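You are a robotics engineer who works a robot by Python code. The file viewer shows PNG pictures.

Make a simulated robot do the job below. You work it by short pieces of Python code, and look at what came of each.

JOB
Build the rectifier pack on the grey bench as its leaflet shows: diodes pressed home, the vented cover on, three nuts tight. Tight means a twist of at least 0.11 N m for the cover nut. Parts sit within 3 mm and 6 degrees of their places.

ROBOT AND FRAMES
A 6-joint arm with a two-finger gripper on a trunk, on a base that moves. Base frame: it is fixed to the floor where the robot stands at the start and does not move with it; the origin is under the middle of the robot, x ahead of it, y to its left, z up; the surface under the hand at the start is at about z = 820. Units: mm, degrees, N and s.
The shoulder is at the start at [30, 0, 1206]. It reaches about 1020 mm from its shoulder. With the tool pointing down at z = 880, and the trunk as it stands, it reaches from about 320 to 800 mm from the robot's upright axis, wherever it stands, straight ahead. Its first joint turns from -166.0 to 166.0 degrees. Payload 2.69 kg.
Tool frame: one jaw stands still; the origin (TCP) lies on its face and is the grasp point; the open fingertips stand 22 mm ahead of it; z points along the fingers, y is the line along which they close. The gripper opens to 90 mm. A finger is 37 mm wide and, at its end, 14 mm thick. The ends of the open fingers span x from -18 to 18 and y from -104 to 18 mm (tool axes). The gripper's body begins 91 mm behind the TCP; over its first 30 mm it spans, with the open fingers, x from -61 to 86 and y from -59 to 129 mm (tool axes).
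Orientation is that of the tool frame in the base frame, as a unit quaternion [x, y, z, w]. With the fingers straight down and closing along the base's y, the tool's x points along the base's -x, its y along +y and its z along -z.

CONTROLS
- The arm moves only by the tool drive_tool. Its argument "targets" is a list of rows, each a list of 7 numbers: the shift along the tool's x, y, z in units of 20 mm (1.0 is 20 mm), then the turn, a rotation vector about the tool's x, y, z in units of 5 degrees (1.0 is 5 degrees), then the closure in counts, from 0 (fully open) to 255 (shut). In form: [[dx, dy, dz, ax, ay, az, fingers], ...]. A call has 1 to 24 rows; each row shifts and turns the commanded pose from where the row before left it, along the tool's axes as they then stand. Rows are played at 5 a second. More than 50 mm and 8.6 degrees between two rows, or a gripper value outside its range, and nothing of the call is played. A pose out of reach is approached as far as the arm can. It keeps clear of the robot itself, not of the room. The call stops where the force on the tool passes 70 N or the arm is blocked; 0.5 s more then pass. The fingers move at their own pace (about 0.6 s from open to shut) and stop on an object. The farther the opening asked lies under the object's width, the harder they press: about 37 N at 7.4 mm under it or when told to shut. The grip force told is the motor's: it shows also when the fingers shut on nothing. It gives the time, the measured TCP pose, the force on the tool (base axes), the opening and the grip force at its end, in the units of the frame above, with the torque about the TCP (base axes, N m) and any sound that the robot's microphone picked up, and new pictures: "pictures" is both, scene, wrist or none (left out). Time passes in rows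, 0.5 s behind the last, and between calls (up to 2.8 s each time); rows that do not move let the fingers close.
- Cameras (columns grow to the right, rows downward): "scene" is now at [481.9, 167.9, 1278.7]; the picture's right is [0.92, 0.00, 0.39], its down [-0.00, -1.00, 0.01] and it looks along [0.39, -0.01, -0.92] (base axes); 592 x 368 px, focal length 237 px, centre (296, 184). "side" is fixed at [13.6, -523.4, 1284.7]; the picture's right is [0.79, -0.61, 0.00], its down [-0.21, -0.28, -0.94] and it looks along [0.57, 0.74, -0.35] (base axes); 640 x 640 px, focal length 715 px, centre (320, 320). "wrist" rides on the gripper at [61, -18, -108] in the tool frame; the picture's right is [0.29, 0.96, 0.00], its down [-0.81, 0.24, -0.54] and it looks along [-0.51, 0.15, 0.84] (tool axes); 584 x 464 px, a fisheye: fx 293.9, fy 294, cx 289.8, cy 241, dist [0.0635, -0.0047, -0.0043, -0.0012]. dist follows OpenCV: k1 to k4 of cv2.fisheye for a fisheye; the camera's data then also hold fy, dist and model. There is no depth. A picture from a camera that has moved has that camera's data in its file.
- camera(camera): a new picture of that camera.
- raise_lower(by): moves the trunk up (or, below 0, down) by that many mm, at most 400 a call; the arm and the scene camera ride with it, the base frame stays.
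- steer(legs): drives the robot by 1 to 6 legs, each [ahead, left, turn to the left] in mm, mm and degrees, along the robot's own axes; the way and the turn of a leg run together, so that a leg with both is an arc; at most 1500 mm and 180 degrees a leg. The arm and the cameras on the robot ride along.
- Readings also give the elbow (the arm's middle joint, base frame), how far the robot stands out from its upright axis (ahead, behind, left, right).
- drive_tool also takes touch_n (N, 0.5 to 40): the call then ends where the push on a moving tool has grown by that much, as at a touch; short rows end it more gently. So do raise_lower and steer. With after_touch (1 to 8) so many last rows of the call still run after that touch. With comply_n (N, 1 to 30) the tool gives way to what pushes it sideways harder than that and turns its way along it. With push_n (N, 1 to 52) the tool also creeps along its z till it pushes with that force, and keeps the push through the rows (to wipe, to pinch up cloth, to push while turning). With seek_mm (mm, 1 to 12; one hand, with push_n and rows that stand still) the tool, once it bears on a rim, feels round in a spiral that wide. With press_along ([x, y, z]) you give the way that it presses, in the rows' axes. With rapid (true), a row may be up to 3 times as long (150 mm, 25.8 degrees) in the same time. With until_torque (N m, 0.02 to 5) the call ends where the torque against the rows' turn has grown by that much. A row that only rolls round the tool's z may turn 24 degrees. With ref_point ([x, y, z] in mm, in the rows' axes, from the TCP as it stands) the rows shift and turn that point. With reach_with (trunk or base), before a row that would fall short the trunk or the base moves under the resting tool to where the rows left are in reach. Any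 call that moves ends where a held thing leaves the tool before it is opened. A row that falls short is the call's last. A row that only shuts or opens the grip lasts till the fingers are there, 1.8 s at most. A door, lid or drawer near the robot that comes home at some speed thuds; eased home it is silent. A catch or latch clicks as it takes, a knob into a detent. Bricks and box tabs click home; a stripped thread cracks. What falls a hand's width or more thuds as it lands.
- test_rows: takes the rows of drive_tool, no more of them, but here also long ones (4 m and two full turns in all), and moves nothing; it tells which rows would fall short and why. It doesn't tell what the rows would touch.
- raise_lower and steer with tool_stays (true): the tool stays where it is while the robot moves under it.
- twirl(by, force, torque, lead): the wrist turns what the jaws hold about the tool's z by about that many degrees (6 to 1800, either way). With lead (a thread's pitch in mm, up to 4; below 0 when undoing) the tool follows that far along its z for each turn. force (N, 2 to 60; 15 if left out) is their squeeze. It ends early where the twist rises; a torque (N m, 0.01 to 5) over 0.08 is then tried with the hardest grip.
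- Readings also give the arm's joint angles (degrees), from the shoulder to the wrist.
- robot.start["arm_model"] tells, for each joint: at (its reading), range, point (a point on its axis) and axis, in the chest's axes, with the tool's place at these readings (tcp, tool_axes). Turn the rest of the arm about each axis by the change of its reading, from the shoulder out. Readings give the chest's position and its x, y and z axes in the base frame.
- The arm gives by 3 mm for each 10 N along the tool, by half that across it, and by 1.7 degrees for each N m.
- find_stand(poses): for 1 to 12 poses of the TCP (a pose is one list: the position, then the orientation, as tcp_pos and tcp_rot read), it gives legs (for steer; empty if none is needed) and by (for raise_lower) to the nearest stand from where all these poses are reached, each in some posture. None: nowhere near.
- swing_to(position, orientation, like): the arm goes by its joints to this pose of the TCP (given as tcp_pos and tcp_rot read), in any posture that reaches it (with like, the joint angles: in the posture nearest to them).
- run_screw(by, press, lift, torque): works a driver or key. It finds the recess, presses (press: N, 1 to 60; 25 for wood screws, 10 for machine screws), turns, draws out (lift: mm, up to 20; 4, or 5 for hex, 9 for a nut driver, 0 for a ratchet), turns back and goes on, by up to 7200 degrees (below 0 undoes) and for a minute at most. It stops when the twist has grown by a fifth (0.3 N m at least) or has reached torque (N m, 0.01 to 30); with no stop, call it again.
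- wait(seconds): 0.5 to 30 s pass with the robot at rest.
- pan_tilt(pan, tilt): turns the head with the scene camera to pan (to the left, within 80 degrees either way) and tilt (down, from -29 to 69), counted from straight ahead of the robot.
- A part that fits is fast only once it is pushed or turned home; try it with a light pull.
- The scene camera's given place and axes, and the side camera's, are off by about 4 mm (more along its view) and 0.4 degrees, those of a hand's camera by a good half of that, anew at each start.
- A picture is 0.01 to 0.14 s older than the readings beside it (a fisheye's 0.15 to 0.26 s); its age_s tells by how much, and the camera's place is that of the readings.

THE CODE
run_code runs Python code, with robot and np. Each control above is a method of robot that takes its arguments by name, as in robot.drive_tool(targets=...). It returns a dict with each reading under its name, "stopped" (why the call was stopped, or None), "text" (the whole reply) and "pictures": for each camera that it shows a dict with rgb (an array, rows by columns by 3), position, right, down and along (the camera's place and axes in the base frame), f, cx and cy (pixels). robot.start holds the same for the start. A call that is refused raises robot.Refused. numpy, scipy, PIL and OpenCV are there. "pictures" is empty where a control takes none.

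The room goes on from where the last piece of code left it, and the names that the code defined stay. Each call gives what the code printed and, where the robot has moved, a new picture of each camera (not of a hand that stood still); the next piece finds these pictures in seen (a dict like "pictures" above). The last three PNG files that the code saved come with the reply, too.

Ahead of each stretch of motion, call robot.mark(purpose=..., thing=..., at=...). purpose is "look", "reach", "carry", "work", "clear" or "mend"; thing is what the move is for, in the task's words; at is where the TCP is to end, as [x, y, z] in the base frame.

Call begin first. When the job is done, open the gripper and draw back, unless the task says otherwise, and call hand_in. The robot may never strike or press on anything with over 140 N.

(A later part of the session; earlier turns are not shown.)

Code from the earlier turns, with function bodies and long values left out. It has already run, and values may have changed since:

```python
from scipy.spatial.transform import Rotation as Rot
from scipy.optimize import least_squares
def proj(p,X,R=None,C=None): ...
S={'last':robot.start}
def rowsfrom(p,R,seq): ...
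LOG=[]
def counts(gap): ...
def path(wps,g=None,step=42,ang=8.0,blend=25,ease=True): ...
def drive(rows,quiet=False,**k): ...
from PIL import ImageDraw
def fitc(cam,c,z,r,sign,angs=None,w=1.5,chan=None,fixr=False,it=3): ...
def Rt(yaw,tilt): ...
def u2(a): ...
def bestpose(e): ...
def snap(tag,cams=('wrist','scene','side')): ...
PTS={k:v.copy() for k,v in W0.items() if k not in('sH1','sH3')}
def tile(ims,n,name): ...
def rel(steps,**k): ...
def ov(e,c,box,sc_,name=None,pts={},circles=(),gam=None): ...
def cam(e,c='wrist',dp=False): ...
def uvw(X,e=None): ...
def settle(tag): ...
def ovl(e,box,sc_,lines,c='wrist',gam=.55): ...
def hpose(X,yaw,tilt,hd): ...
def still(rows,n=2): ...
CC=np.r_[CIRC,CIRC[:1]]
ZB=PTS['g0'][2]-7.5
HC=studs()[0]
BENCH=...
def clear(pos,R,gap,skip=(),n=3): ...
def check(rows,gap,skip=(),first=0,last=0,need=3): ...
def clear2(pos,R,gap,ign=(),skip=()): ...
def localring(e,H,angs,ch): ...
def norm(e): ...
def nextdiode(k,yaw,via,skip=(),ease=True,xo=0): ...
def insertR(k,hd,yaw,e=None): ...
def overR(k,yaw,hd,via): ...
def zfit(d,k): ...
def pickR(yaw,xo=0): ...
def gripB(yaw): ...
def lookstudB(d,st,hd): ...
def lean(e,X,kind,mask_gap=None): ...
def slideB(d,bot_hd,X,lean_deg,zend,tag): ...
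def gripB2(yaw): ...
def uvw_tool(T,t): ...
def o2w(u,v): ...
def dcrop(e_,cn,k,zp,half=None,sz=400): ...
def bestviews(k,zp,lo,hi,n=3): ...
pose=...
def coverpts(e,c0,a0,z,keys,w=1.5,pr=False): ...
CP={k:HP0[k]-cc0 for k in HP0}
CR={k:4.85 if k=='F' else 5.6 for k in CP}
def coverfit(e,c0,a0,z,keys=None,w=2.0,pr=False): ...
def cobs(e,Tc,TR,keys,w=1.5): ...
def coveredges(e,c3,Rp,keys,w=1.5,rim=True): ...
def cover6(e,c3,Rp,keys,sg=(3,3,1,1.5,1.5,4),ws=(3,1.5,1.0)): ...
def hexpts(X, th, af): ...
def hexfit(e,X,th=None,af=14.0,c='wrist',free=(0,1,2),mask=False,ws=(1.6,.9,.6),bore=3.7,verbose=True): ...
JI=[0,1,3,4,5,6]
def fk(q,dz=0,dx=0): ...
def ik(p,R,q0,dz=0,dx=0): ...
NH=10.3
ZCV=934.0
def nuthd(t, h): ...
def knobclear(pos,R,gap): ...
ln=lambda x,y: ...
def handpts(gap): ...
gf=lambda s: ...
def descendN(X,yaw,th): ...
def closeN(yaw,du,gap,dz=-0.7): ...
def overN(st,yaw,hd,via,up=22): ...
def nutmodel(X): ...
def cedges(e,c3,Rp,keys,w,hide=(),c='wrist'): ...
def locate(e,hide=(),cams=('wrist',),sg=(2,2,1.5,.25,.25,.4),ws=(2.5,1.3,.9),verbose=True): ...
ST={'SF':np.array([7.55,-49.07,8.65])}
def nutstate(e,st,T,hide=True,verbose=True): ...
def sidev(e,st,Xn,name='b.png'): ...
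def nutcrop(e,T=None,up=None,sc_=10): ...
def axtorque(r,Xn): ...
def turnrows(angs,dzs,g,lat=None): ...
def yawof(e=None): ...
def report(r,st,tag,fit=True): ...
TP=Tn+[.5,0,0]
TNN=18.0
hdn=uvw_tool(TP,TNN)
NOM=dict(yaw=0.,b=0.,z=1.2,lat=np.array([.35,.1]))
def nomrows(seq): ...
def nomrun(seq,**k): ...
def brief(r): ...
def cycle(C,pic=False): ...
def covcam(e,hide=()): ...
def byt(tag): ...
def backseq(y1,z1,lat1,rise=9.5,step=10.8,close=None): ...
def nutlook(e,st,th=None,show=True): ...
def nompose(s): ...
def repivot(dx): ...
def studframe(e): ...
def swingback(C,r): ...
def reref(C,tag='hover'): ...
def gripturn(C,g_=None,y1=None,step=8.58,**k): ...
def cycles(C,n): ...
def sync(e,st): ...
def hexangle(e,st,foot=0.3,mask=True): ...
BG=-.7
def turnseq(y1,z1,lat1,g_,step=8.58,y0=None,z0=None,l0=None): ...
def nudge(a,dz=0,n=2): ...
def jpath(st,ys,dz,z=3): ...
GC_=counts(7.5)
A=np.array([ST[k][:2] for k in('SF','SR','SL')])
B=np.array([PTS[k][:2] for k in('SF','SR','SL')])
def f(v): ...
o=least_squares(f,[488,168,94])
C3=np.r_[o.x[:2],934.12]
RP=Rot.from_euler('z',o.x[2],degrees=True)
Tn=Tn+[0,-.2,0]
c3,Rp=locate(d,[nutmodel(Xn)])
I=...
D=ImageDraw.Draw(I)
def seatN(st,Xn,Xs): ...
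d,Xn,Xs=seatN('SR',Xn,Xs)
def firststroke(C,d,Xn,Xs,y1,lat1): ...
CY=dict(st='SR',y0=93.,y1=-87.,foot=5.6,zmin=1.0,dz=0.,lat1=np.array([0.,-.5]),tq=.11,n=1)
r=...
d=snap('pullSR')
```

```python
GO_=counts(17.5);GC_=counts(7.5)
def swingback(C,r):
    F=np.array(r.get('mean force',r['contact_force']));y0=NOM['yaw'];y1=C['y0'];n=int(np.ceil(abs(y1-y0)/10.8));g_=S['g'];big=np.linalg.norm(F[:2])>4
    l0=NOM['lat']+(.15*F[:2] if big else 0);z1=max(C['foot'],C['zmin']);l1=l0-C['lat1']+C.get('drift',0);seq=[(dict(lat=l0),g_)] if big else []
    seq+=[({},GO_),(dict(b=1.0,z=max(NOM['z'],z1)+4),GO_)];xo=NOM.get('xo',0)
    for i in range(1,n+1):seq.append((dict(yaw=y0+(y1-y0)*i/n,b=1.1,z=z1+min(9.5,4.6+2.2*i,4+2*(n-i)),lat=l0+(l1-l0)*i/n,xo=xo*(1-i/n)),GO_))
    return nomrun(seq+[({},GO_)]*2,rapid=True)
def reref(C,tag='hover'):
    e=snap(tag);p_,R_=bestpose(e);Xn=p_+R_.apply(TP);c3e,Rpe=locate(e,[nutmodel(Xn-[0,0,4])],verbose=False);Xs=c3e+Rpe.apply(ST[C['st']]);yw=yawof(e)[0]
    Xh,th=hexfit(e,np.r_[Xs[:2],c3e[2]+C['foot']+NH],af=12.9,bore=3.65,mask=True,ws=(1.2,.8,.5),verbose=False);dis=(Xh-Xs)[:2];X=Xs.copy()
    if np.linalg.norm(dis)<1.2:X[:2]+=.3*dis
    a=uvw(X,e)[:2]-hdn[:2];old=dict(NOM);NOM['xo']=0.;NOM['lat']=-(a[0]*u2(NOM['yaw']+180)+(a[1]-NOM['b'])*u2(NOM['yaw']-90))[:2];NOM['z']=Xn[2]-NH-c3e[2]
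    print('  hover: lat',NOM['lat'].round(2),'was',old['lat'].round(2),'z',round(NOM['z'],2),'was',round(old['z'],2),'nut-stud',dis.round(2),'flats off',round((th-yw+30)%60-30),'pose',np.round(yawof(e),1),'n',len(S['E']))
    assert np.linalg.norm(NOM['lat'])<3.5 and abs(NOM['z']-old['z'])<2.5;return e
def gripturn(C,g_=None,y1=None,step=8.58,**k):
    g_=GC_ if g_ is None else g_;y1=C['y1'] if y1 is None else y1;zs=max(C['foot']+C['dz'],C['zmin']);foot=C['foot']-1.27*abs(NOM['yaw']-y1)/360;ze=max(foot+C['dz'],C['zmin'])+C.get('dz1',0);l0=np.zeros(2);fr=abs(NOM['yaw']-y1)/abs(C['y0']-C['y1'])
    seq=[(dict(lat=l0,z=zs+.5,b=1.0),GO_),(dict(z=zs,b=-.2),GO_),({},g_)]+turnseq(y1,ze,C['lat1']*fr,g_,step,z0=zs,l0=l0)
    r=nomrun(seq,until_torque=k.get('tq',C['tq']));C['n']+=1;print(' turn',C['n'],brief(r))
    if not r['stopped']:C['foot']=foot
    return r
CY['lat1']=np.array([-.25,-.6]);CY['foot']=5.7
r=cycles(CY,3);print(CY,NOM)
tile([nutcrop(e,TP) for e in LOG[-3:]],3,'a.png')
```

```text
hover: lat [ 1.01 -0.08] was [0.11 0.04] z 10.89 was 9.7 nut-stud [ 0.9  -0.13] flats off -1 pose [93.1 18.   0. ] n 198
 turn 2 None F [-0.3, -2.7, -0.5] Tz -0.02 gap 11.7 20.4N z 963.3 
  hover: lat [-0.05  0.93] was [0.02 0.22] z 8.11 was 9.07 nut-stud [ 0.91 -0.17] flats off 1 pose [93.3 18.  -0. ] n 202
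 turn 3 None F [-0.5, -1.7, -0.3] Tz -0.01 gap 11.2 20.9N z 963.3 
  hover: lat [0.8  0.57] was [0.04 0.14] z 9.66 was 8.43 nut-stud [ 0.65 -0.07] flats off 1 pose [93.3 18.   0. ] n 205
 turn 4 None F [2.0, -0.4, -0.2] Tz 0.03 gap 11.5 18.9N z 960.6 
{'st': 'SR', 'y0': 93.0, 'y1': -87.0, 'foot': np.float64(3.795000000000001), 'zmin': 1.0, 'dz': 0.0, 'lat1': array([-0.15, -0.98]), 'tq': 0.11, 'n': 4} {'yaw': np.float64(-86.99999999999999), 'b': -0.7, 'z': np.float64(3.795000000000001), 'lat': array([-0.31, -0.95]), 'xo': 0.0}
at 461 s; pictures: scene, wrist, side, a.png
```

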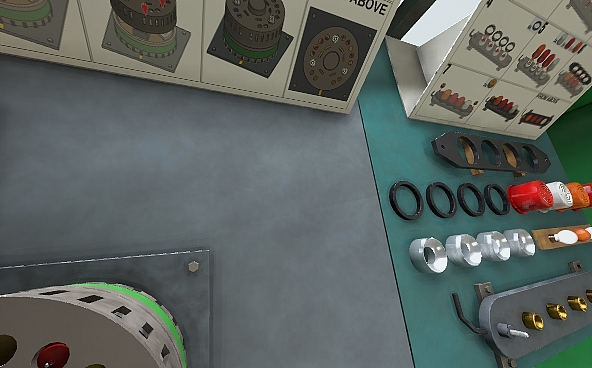

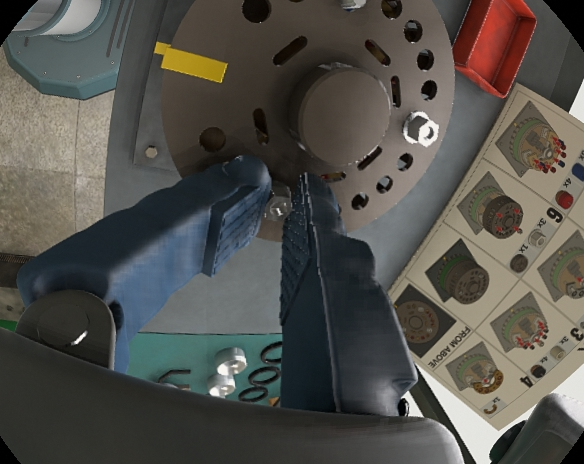

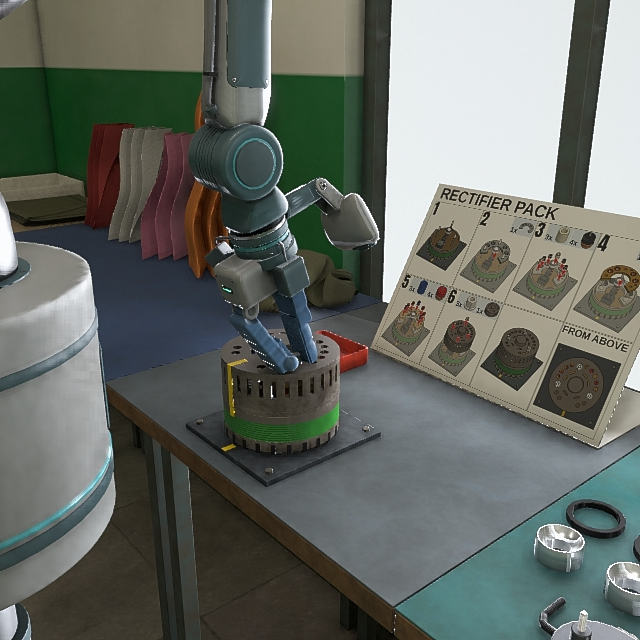

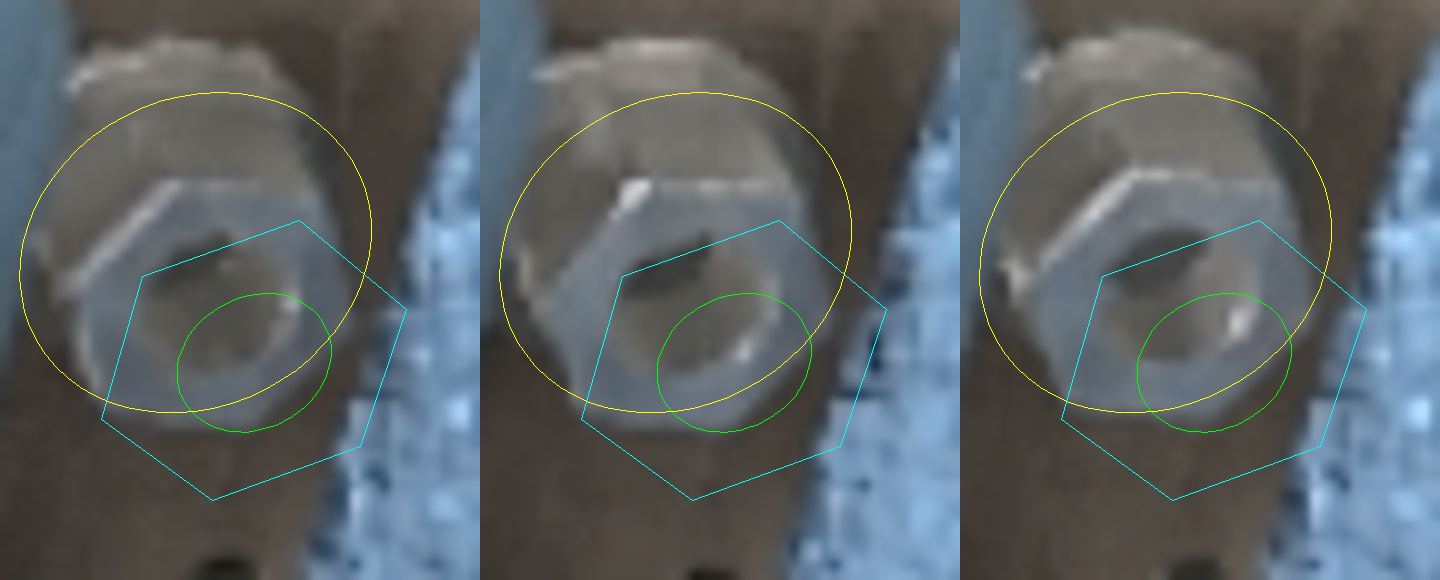

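```python
r=cycles(CY,5);print(CY,NOM)
d=settle('seatSR');print(brief(S['last']),np.round(yawof(d),1));hexangle(d,'SR',foot=.8,mask=False);tile([nutcrop(LOG[-2],TP),nutcrop(d),nutcrop(d,TP)],3,'a.png')
```

```text
hover: lat [0.06 1.04] was [-0.16  0.03] z 7.37 was 7.8 nut-stud [ 0.69 -0.09] flats off -2 pose [93.4 18.   0.1] n 194
 turn 5 None F [-0.2, -2.6, 0.0] Tz 0.02 gap 11.2 21.5N z 961.7 
  hover: lat [-0.06  1.18] was [0.02 0.21] z 7.79 was 7.16 nut-stud [ 0.7  -0.09] flats off 0 pose [93.4 17.8  0.1] n 189
 turn 6 None F [-0.6, -1.0, 0.1] Tz 0.01 gap 11.9 21.4N z 960.8 
  hover: lat [0.6  1.63] was [0.05 0.08] z 7.05 was 6.53 nut-stud [ 0.75 -0.02] flats off 1 pose [93.4 18.   0.3] n 181
 turn 7 None F [1.1, 6.5, 1.2] Tz -0.06 gap 11.7 20.8N z 959.1 
  hover: lat [-0.26 -0.27] was [0.08 0.45] z 5.73 was 5.89 nut-stud [ 0.67 -0.06] flats off 0 pose [93.4 17.7 -0. ] n 182
 turn 8 None F [-1.1, -4.9, 0.1] Tz 0.03 gap 11.5 18.8N z 959.4 
  hover: lat [-0.3   0.63] was [-0.08 -0.34] z 5.55 was 5.26 nut-stud [0.7  0.03] flats off 2 pose [93.4 17.8 -0. ] n 187
 turn 9 stopped in row 5: the torque grew by the amount asked; the c F [-0.5, 0.8, 1.2] Tz -0.03 gap 11.8 18.8N z 959.9 
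{'st': 'SR', 'y0': 93.0, 'y1': -87.0, 'foot': np.float64(1.2550000000000012), 'zmin': 1.0, 'dz': 0.0, 'lat1': array([-0.22, -1.14]), 'tq': 0.11, 'n': 9} {'yaw': np.float64(93.00000000000001), 'b': 1.1, 'z': np.float64(5.551487004204546), 'lat': array([-0.3 ,  0.63]), 'xo': 0.0}
None F [0.19, -0.12, 0.76] Tz 0.02 gap 11.8 18.5N z 959.9  [90.4 17.5 -0.2]
seatSR yaw 90.4 hex 25.3 grip yaw mod 60 25.3 nut-stud [-0.38  0.01] hand foot 1.34 nut in hand [-0.2  -1.13]
at 510 s; pictures: scene, wrist, side, a.png
```

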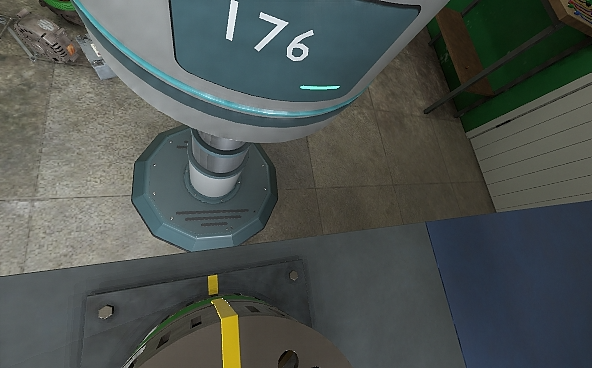

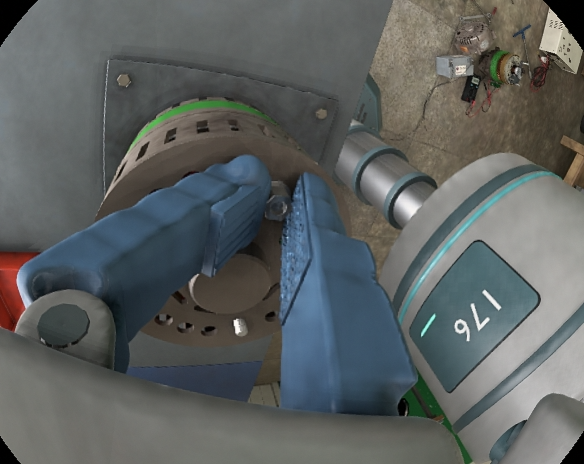

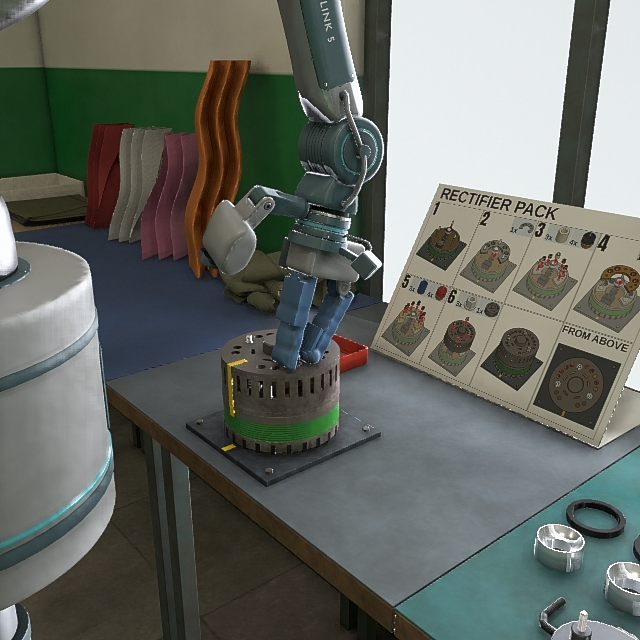

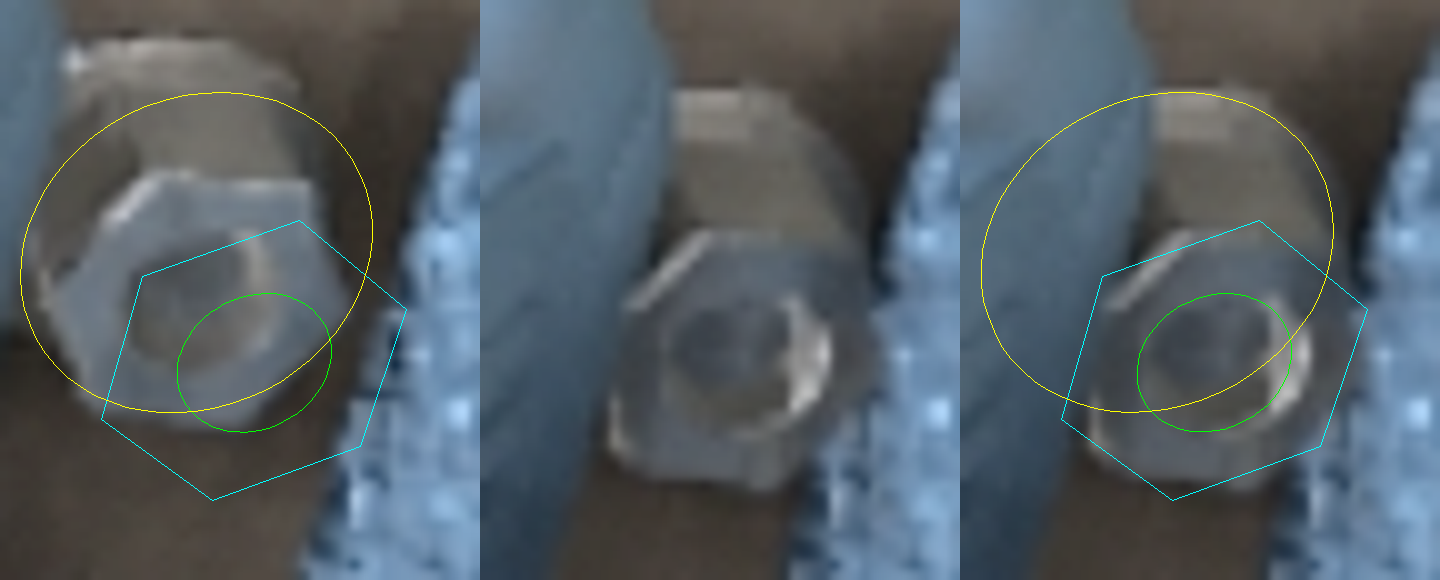

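```python
sync(d,'SR');NOM['b']=BG;GH_=counts(4.4)
r=nomrun([({},GH_)]*2);print(brief(r))
def tighten(st,target=.19,maxn=8):
    ims=[];T=0
    for i in range(maxn):
        a=8 if T<.07 and i else (5 if T<.14 else 3)
        r,T=nudge(a,-.3 if i==0 and NOM['z']>1.1 else 0);d=snap('tighten');ims.append(nutcrop(d,sc_=6))
        if T>=target or r['stopped'] or 'heard' in r['text'] or r['finger_gap']>11.9:break
    tile(ims,4,'a.png');return r,T,d
r,T,d=tighten('SR',maxn=5)
```

```text
sync {'yaw': np.float64(90.43558514279067), 'b': 0.0, 'z': np.float64(1.3398870287803675), 'lat': array([-0.03,  0.02]), 'xo': 0.0}
None F [0.12, -1.29, 0.66] Tz 0.01 gap 11.2 37.1N z 959.9 
yaw 86.0 cmd 85.4 None F [-0.12, -0.9, -0.06] Tz 0.21 gap 11.2 37.0N z 959.9  about the stud 0.213
at 512 s; pictures: scene, wrist, side, a.png
```

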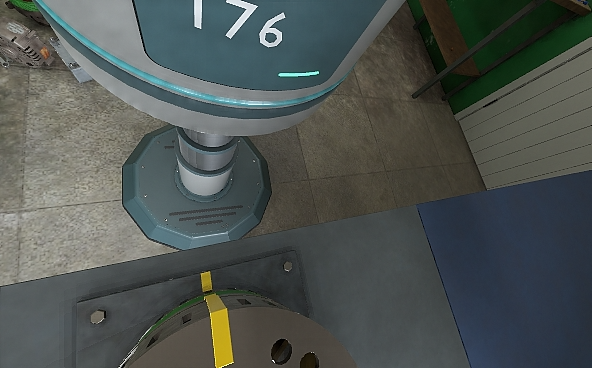

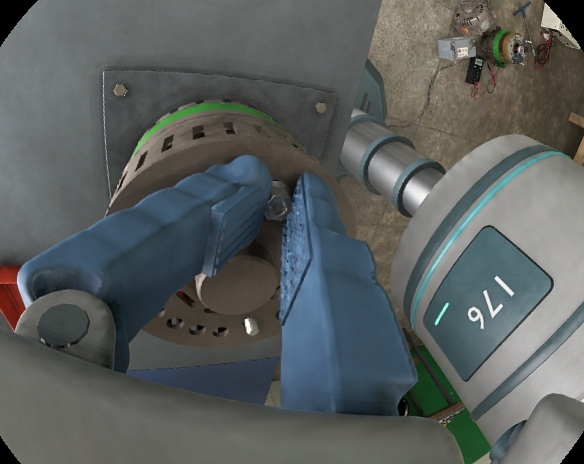

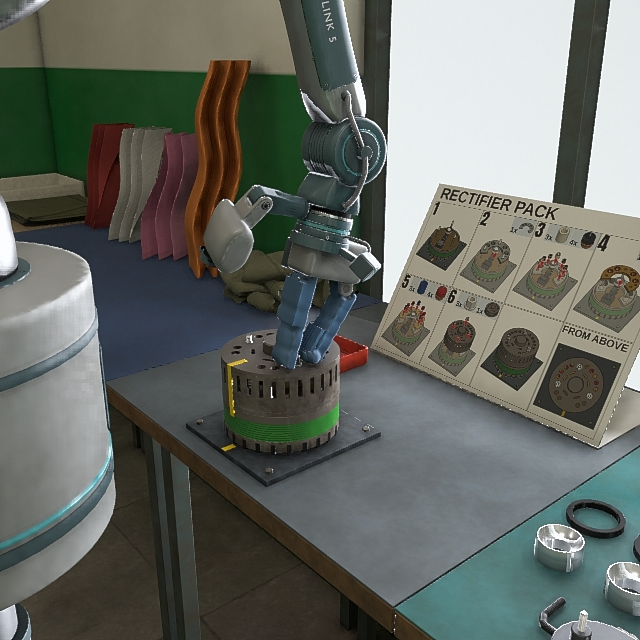

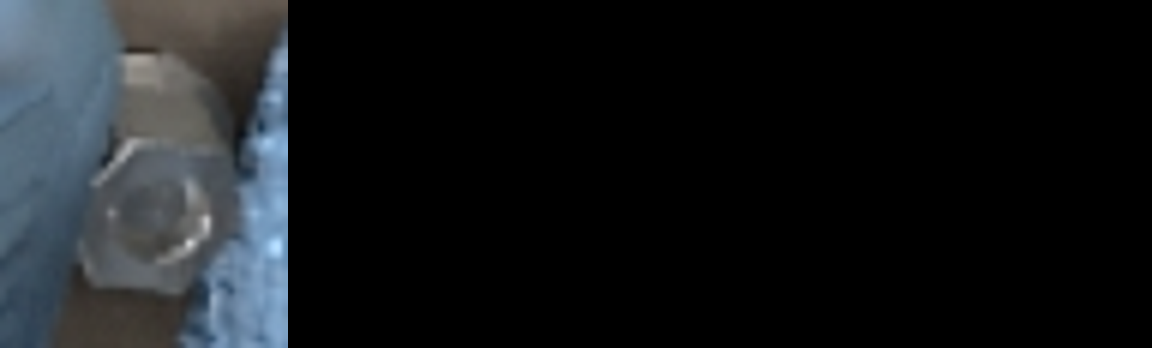

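```python
S['more']['nutSR']=(PTS['SR'][:2],8.8,ZCV,945.5)
qn=np.array(S['last']['joint angles'])[JI];print(qn,ik(*pose(),qn).round(1),S['last']['chest position'])
for yaw in(164,224):
    q=qn.copy()
    for y in np.linspace(86,yaw,12):pg,Rg=hpose(np.r_[PTS['N3'][:2],ZB],y,TNN,(0,4.1,24.5));q=ik(pg,Rg,q)
    print(yaw,q.round(),clear(pg,Rg,17,['N3'],3))
T=jpath('SL',[90,210,220,230,240,250,255],0);print(T)
T=jpath('SL',[90,210,220,230,240,250,255],0,z=12);print(T)
p,R=pose()
for y1 in(235,245,250,255):
    seq=[(*hpose(np.r_[PTS['SL'][:2],ZCV+NH+20],y,TNN,hdn),S['g']) for y in np.linspace(86,y1,20)]+[(*hpose(np.r_[PTS['SL'][:2],ZCV+NH+z],y1,TNN,hdn),S['g']) for z in(10,1)]
    print(y1,robot.test_rows(targets=rowsfrom(p,R,seq))['text'][:260])
```

```text
[ 12.6  41.9 123.7  -4.6  31.8 -94.2] [ 12.5  42.2 123.6  -4.5  31.8 -94.2] [94.5, 208.9, 1265.5]
164 [ -28.   70.   79.  -18.   45. -121.] [(30.9, 'tray2'), (34.3, 'tray1'), (45.5, 'tray0')]
224 [ -30.   65.   95.  -49.   24. -149.] [(31.5, 'tray2'), (33.5, 'tray1'), (45.2, 'tray0')]
{90: [-1, 41, 126, 0, 31, -90], 210: [-12, 38, 142, -107, 18, -91], 220: [-11, 38, 144, -122, 19, -86], 230: [-10, 38, 145, -136, 20, -84], 240: [-8, 37, 146, -148, 21, -83], 250: [-6, 37, 147, -159, 23, -85], 255: [-5, 37, 148, -164, 23, -86]}
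{90: [-1, 40, 126, 0, 32, -90], 210: [-12, 36, 142, -103, 18, -95], 220: [-11, 36, 144, -119, 18, -90], 230: [-10, 36, 145, -133, 19, -87], 240: [-8, 36, 147, -146, 20, -86], 250: [-6, 36, 148, -158, 21, -86], 255: [-5, 36, 148, -163, 22, -87]}
235 every row is in reach
245 every row is in reach
250 would fall short: row 20, 21 (row 20: joint 3 at its end (1 is at the shoulder); short by 1.0 mm and 9.0 degrees; the last pose is in reach with the trunk moved by 50.0 mm; with reach_with the robot looks for a place from which the rows are in reach)
255 would fall short: row 19, 20, 21, 22 (row 19: joint 3 at its end (1 is at the shoulder); short by 2.0 mm and 4.0 degrees; the last pose is in reach with the trunk moved by 50.0 mm; with reach_with the robot looks for a place from which the rows are in reach)
at 512 s; pictures: scene, wrist, side
```

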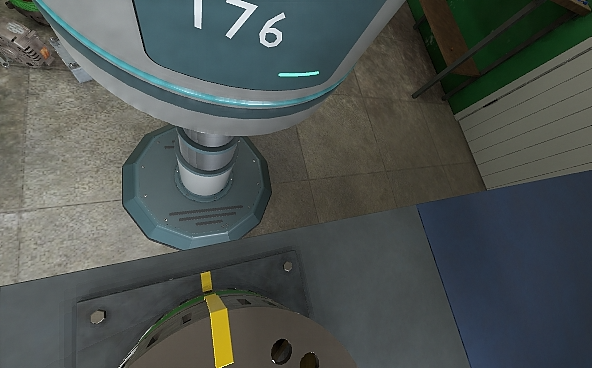

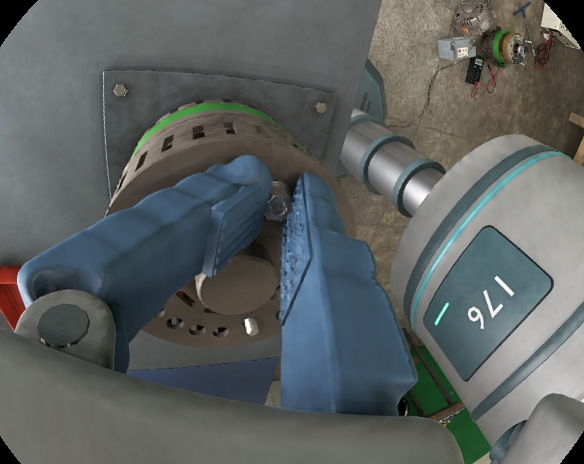

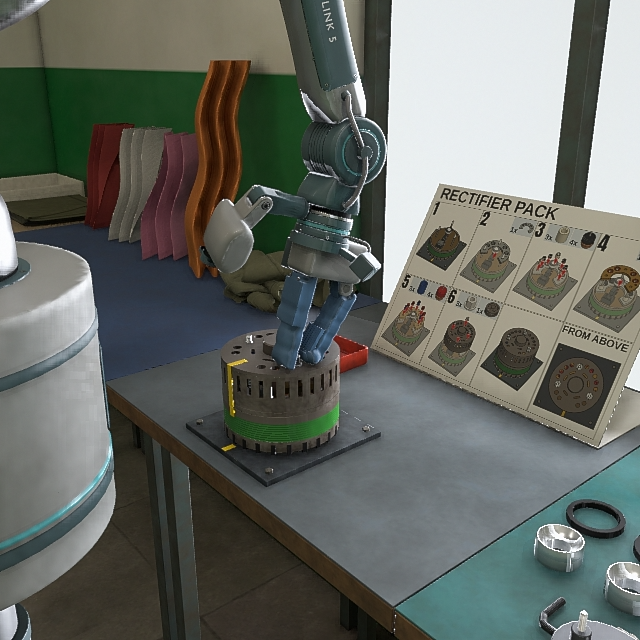

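```python
p,R=pose();robot.mark(purpose='clear',thing='nut',at=[float(x) for x in p+[0,0,36]])
go_=counts(17.0);r=nomrun([({},go_),(dict(b=.6,z=NOM['z']+6),go_),(dict(z=NOM['z']+18),go_)]);print(brief(r))
assert r['finger_gap']>15.5 and np.linalg.norm(r['contact_force'])<3
pg,Rg=hpose(np.r_[PTS['N3'][:2],ZB],224,TNN,(0,4.3,24.5));p,R=pose()
wp=[(p+[12,25,22],Rt(102,TNN)),(np.array([560,290,1000.]),Rt(165,TNN)),(pg+[-12,-15,85],Rt(216,TNN)),(pg+[0,0,45],Rg),(pg+[0,0,14],Rg)]
rows=still(path(wp,go_,step=40,ang=8.4,blend=30));check(rows,17,['N3'],need=5)
robot.mark(purpose='reach',thing='nut',at=[float(x) for x in pg]);r=drive(rows,quiet=True);print(brief(r),r['joint angles'])
d=snap('preN3');X,th=hexfit(d,PTS['N3'],af=12.9,bore=3.65,mask=True,ws=(2,1,.6));S['im'].save('a.png');print(uvw(X),np.round(yawof(d),1))
cc=proj(cam(d,'side'),np.r_[HC,938])[0].astype(int);bx=(cc[0]-62,cc[1]-32,cc[0]+62,cc[1]+36)
ovl(d,bx,11,[np.r_[PTS[k][:2],C3[2]]+8.8*CC for k in('SF','SR')]+[hexpts(np.r_[PTS[k][:2],C3[2]+NH],30,12.9) for k in('SF','SR')],c='side',gam=.9).save('b.png')
```

```text
None F [-0.2, -0.4, -0.5] Tz 0.03 gap 17.0 0.0N z 978.2 
rows 21 least clearance (11.2, 'nutSR', 0) every row is in reach
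None F [-0.16, 0.11, -0.37] Tz -0.01 gap 17.0 0.2N z 854.4  [-29.5, 62.5, 0.0, 96.4, -48.9, 24.1, -148.4]
hex [650.27 430.52 827.65] th 40.2 af 12.9 bore 3.65 n 40 res 0.08
[-1.1   5.16 26.93] [223.5  18.5  -0. ]
at 519 s; pictures: scene, wrist, side, a.png, b.png
```

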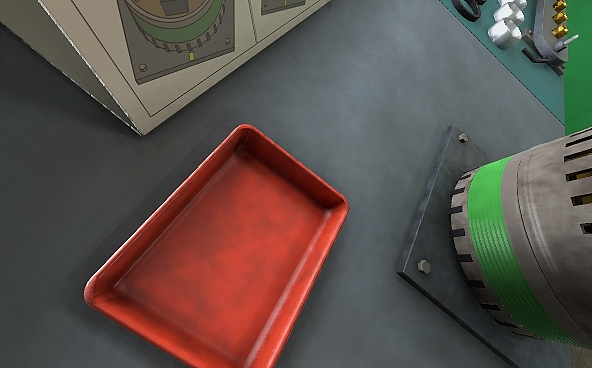

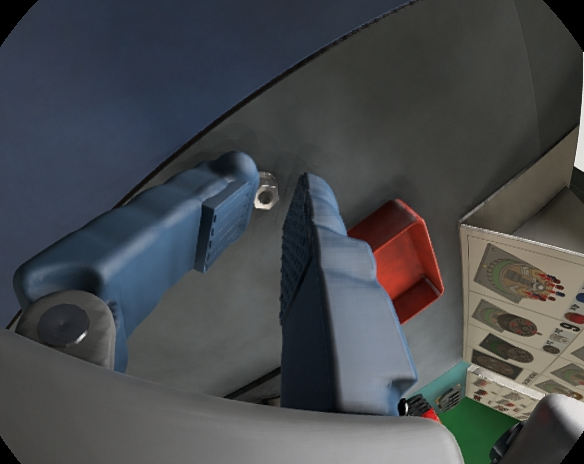

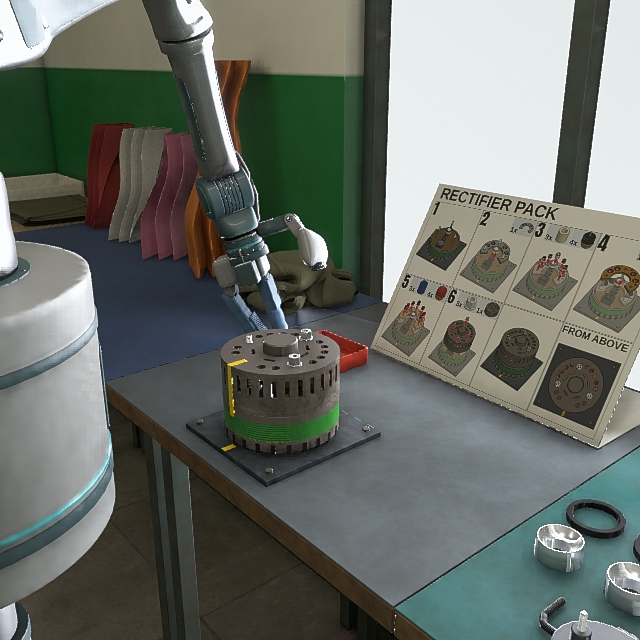

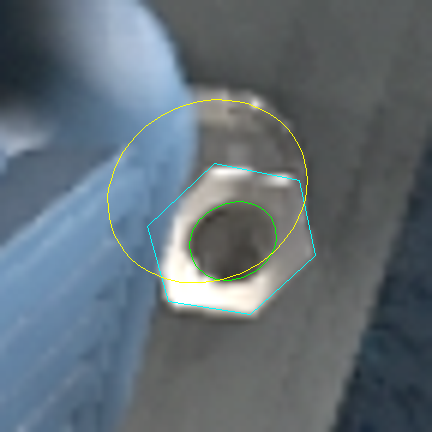

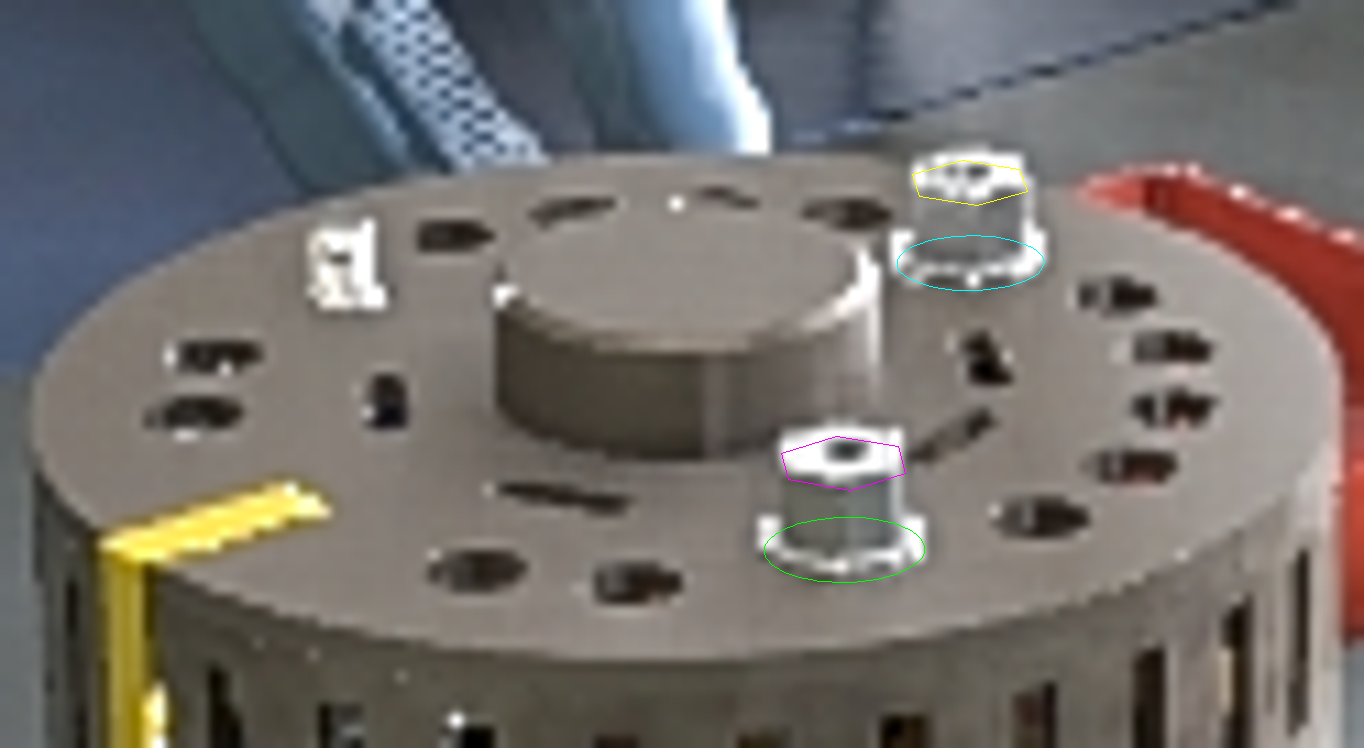

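```python
d,X,th=descendN(X,223.,42.)
```

```text
stopped in row 8: th [-1.9, -1.0, 1.9] [0.01, 0.02, 0.03] dz -0.280534387048192
hex [650.37 431.91 827.58] th 43.1 af 12.9 bore 3.65 n 60 res 0.11
before closing [ 0.55  4.62 14.56]
at 521 s; pictures: scene, wrist, side, a.png
```

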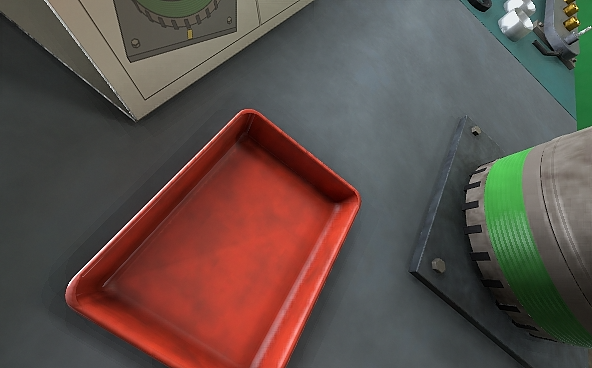

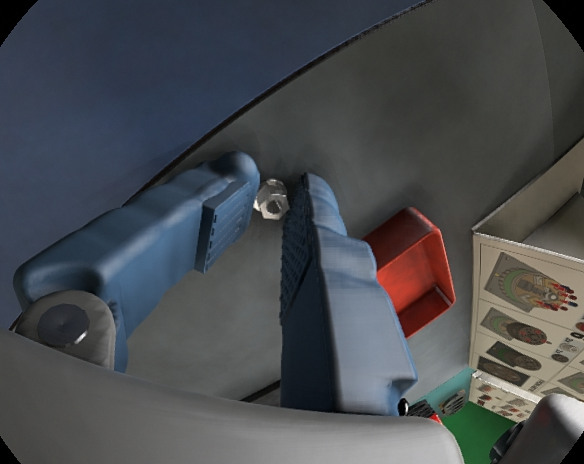

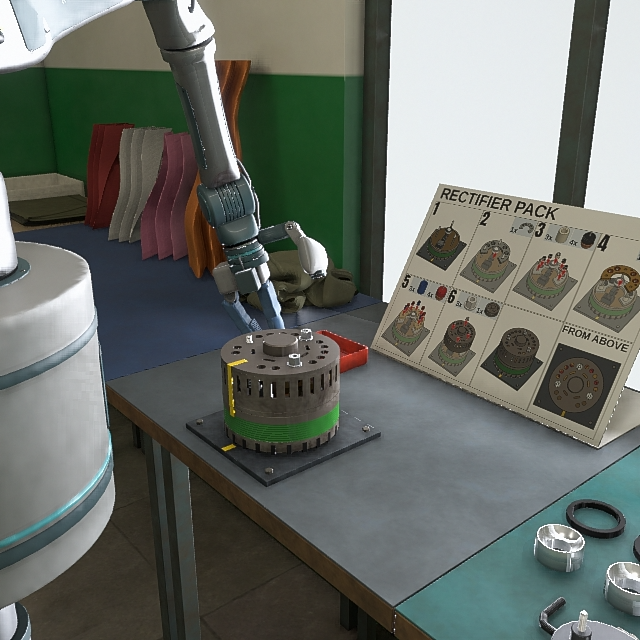

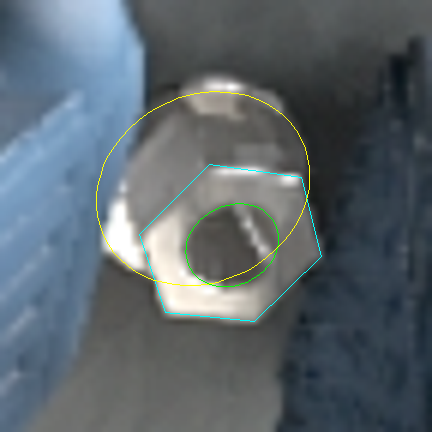

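```python
sh=1.4*u2(223-90)
r=rel([(sh[0],sh[1],0,S['g'])]+[(0,0,0,GC_)]*3,quiet=True);print(brief(r));d=snap('grip')
p_,R_=bestpose(d);X,th=hexfit(d,np.r_[X[:2]-1.0*u2(133)[:2],p_[2]-14.1],th=43,af=12.9,bore=3.65,mask=True,ws=(1.6,1,.6));print(uvw(X),p_[2]-ZB,np.round(yawof(d),1));hd=uvw(X);Tn=R_.inv().apply(X-p_);dG=d
tile([nutcrop(d),nutcrop(d,Tn),S['im'].resize((480,580))],3,'a.png')
```

```text
None F [0.05, -0.13, 0.36] Tz -0.01 gap 11.5 21.8N z 841.5 
hex [650.19 431.72 828.5 ] th 44.9 af 12.9 bore 3.65 n 26 res 0.12
[-0.04  3.03 14.1 ] 25.324411600050894 [223.4  18.    0.2]
at 522 s; pictures: scene, wrist, side, a.png
```

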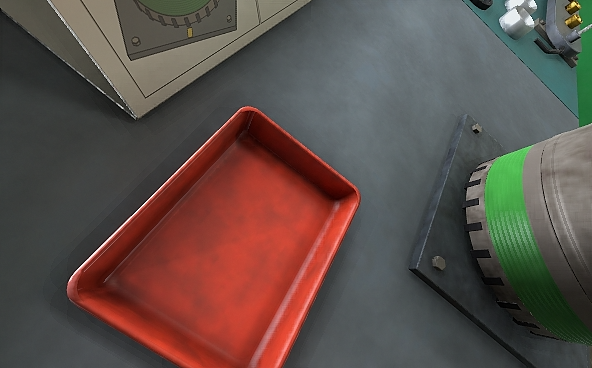

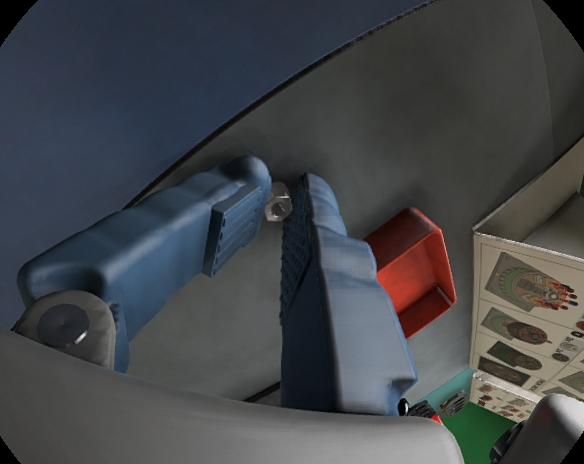

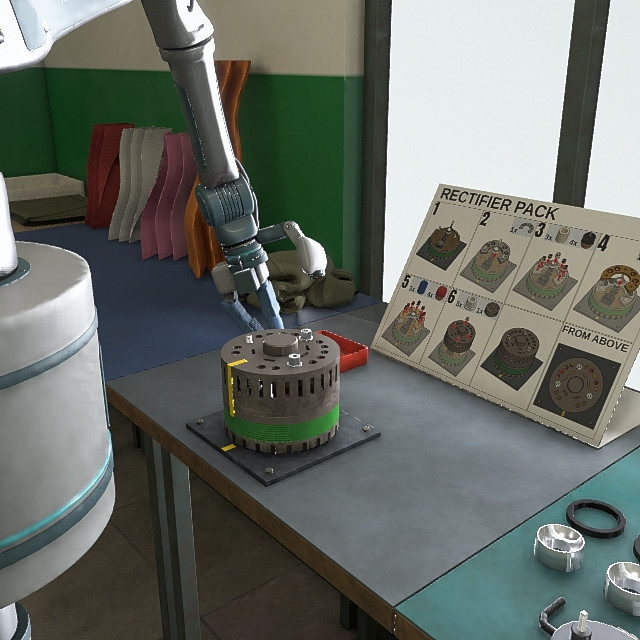

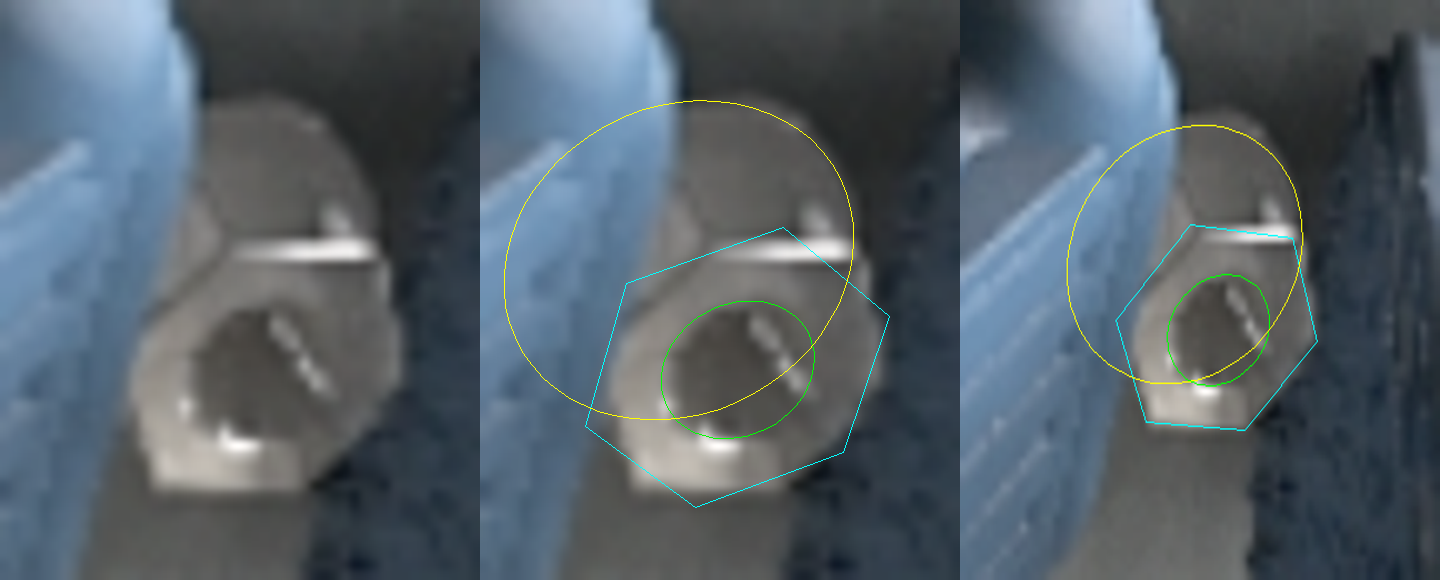

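```python
Tn=Tn+[-.15,.25,0];hd=uvw_tool(Tn,18);del BENCH['N3']
i0=[i for i,e in enumerate(LOG) if e['tag']=='hardgrip'][0];Rays=[]
for e in LOG[i0:]:
    if e['tag'] not in('hardgrip','tighten','afterSF','overSR','onSR','seatSR','pullSR','hover'):continue
    pe,Re=bestpose(e);ql,c3e,Rpe=covcam(e,[nutmodel(pe+Re.apply(TP))]);u=proj(ql,ST['SL'])[0]
    if u[1]<8:continue
    f=fitc(ql,ST['SL'],8.65,2.95,0,np.arange(0,360,10),w=.9,fixr=True);C=np.array(ql['position']);v=np.r_[f[0],8.65]-C;Rays.append((C,v/np.linalg.norm(v)));print(e['tag'],(f[0]-CP['L']).round(2),round(f[2],2),(v/np.linalg.norm(v)).round(2))
M=sum(np.eye(3)-np.outer(v,v) for C,v in Rays);b_=sum((np.eye(3)-np.outer(v,v))@C for C,v in Rays);P=np.linalg.solve(M,b_);print(P-np.r_[CP['L'],0],ST['SL'][:2]-CP['L'])
p,R=pose()
d=overN('SL',235,hd,lambda pg,Rg:[(p+[0,0,55],R),(np.r_[p[:2]+[-45,-55],pg[2]+8],R),(pg+[10,12,8],Rg)],up=14)
Xn,Xs=nutstate(d,'SL',Tn);print(Xn,Xs,Xs-Xn,np.round(yawof(d),1))
tile([nutcrop(dG),nutcrop(d),nutcrop(d,Tn)],3,'a.png');sidev(d,'SL',Xn-Xs+PTS['SL'])
```

```text
hardgrip [0.81 0.81] 0.08 [ 0.12  0.77 -0.63]
tighten [0.53 0.5 ] 0.16 [ 0.15  0.77 -0.63]
tighten [0.39 0.9 ] 0.15 [ 0.18  0.76 -0.62]
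afterSF [0.38 0.81] 0.12 [ 0.15  0.61 -0.78]
overSR [0.55 0.74] 0.15 [ 0.71  0.26 -0.65]
onSR [0.07 1.29] 0.15 [ 0.74  0.28 -0.61]
hover [0.68 0.91] 0.17 [ 0.76  0.23 -0.61]
hover [0.41 0.68] 0.16 [ 0.76  0.23 -0.6 ]
hover [0.7  0.96] 0.25 [ 0.76  0.23 -0.6 ]
hover [0.75 0.68] 0.13 [ 0.77  0.23 -0.6 ]
hover [0.3  0.62] 0.29 [ 0.76  0.23 -0.6 ]
hover [0.55 1.16] 0.41 [ 0.77  0.24 -0.6 ]
hover [0.75 0.74] 0.14 [ 0.77  0.23 -0.59]
hover [0.55 0.68] 0.13 [ 0.77  0.22 -0.59]
seatSR [0.32 0.8 ] 0.16 [ 0.79  0.22 -0.57]
tighten [0.4  0.95] 0.27 [ 0.8   0.19 -0.57]
[0.56 0.86 8.59] [0.55 0.9 ]
rows 14 least clearance (13.8, 'knob', 11) every row is in reach
None 11.5 21.4 [-8.7, 33.3, 0.0, 146.8, -136.6, 17.8, -89.5]
cover seen off by [ 0.4   0.32 -0.49 -0.28  0.1   0.24] n 380 res 0.14
[471.58 214.46 966.8 ] [472.26 215.41 942.07] [  0.68   0.95 -24.72] [234.7  17.6   0. ]
at 525 s; pictures: scene, wrist, side, a.png, b.png
```

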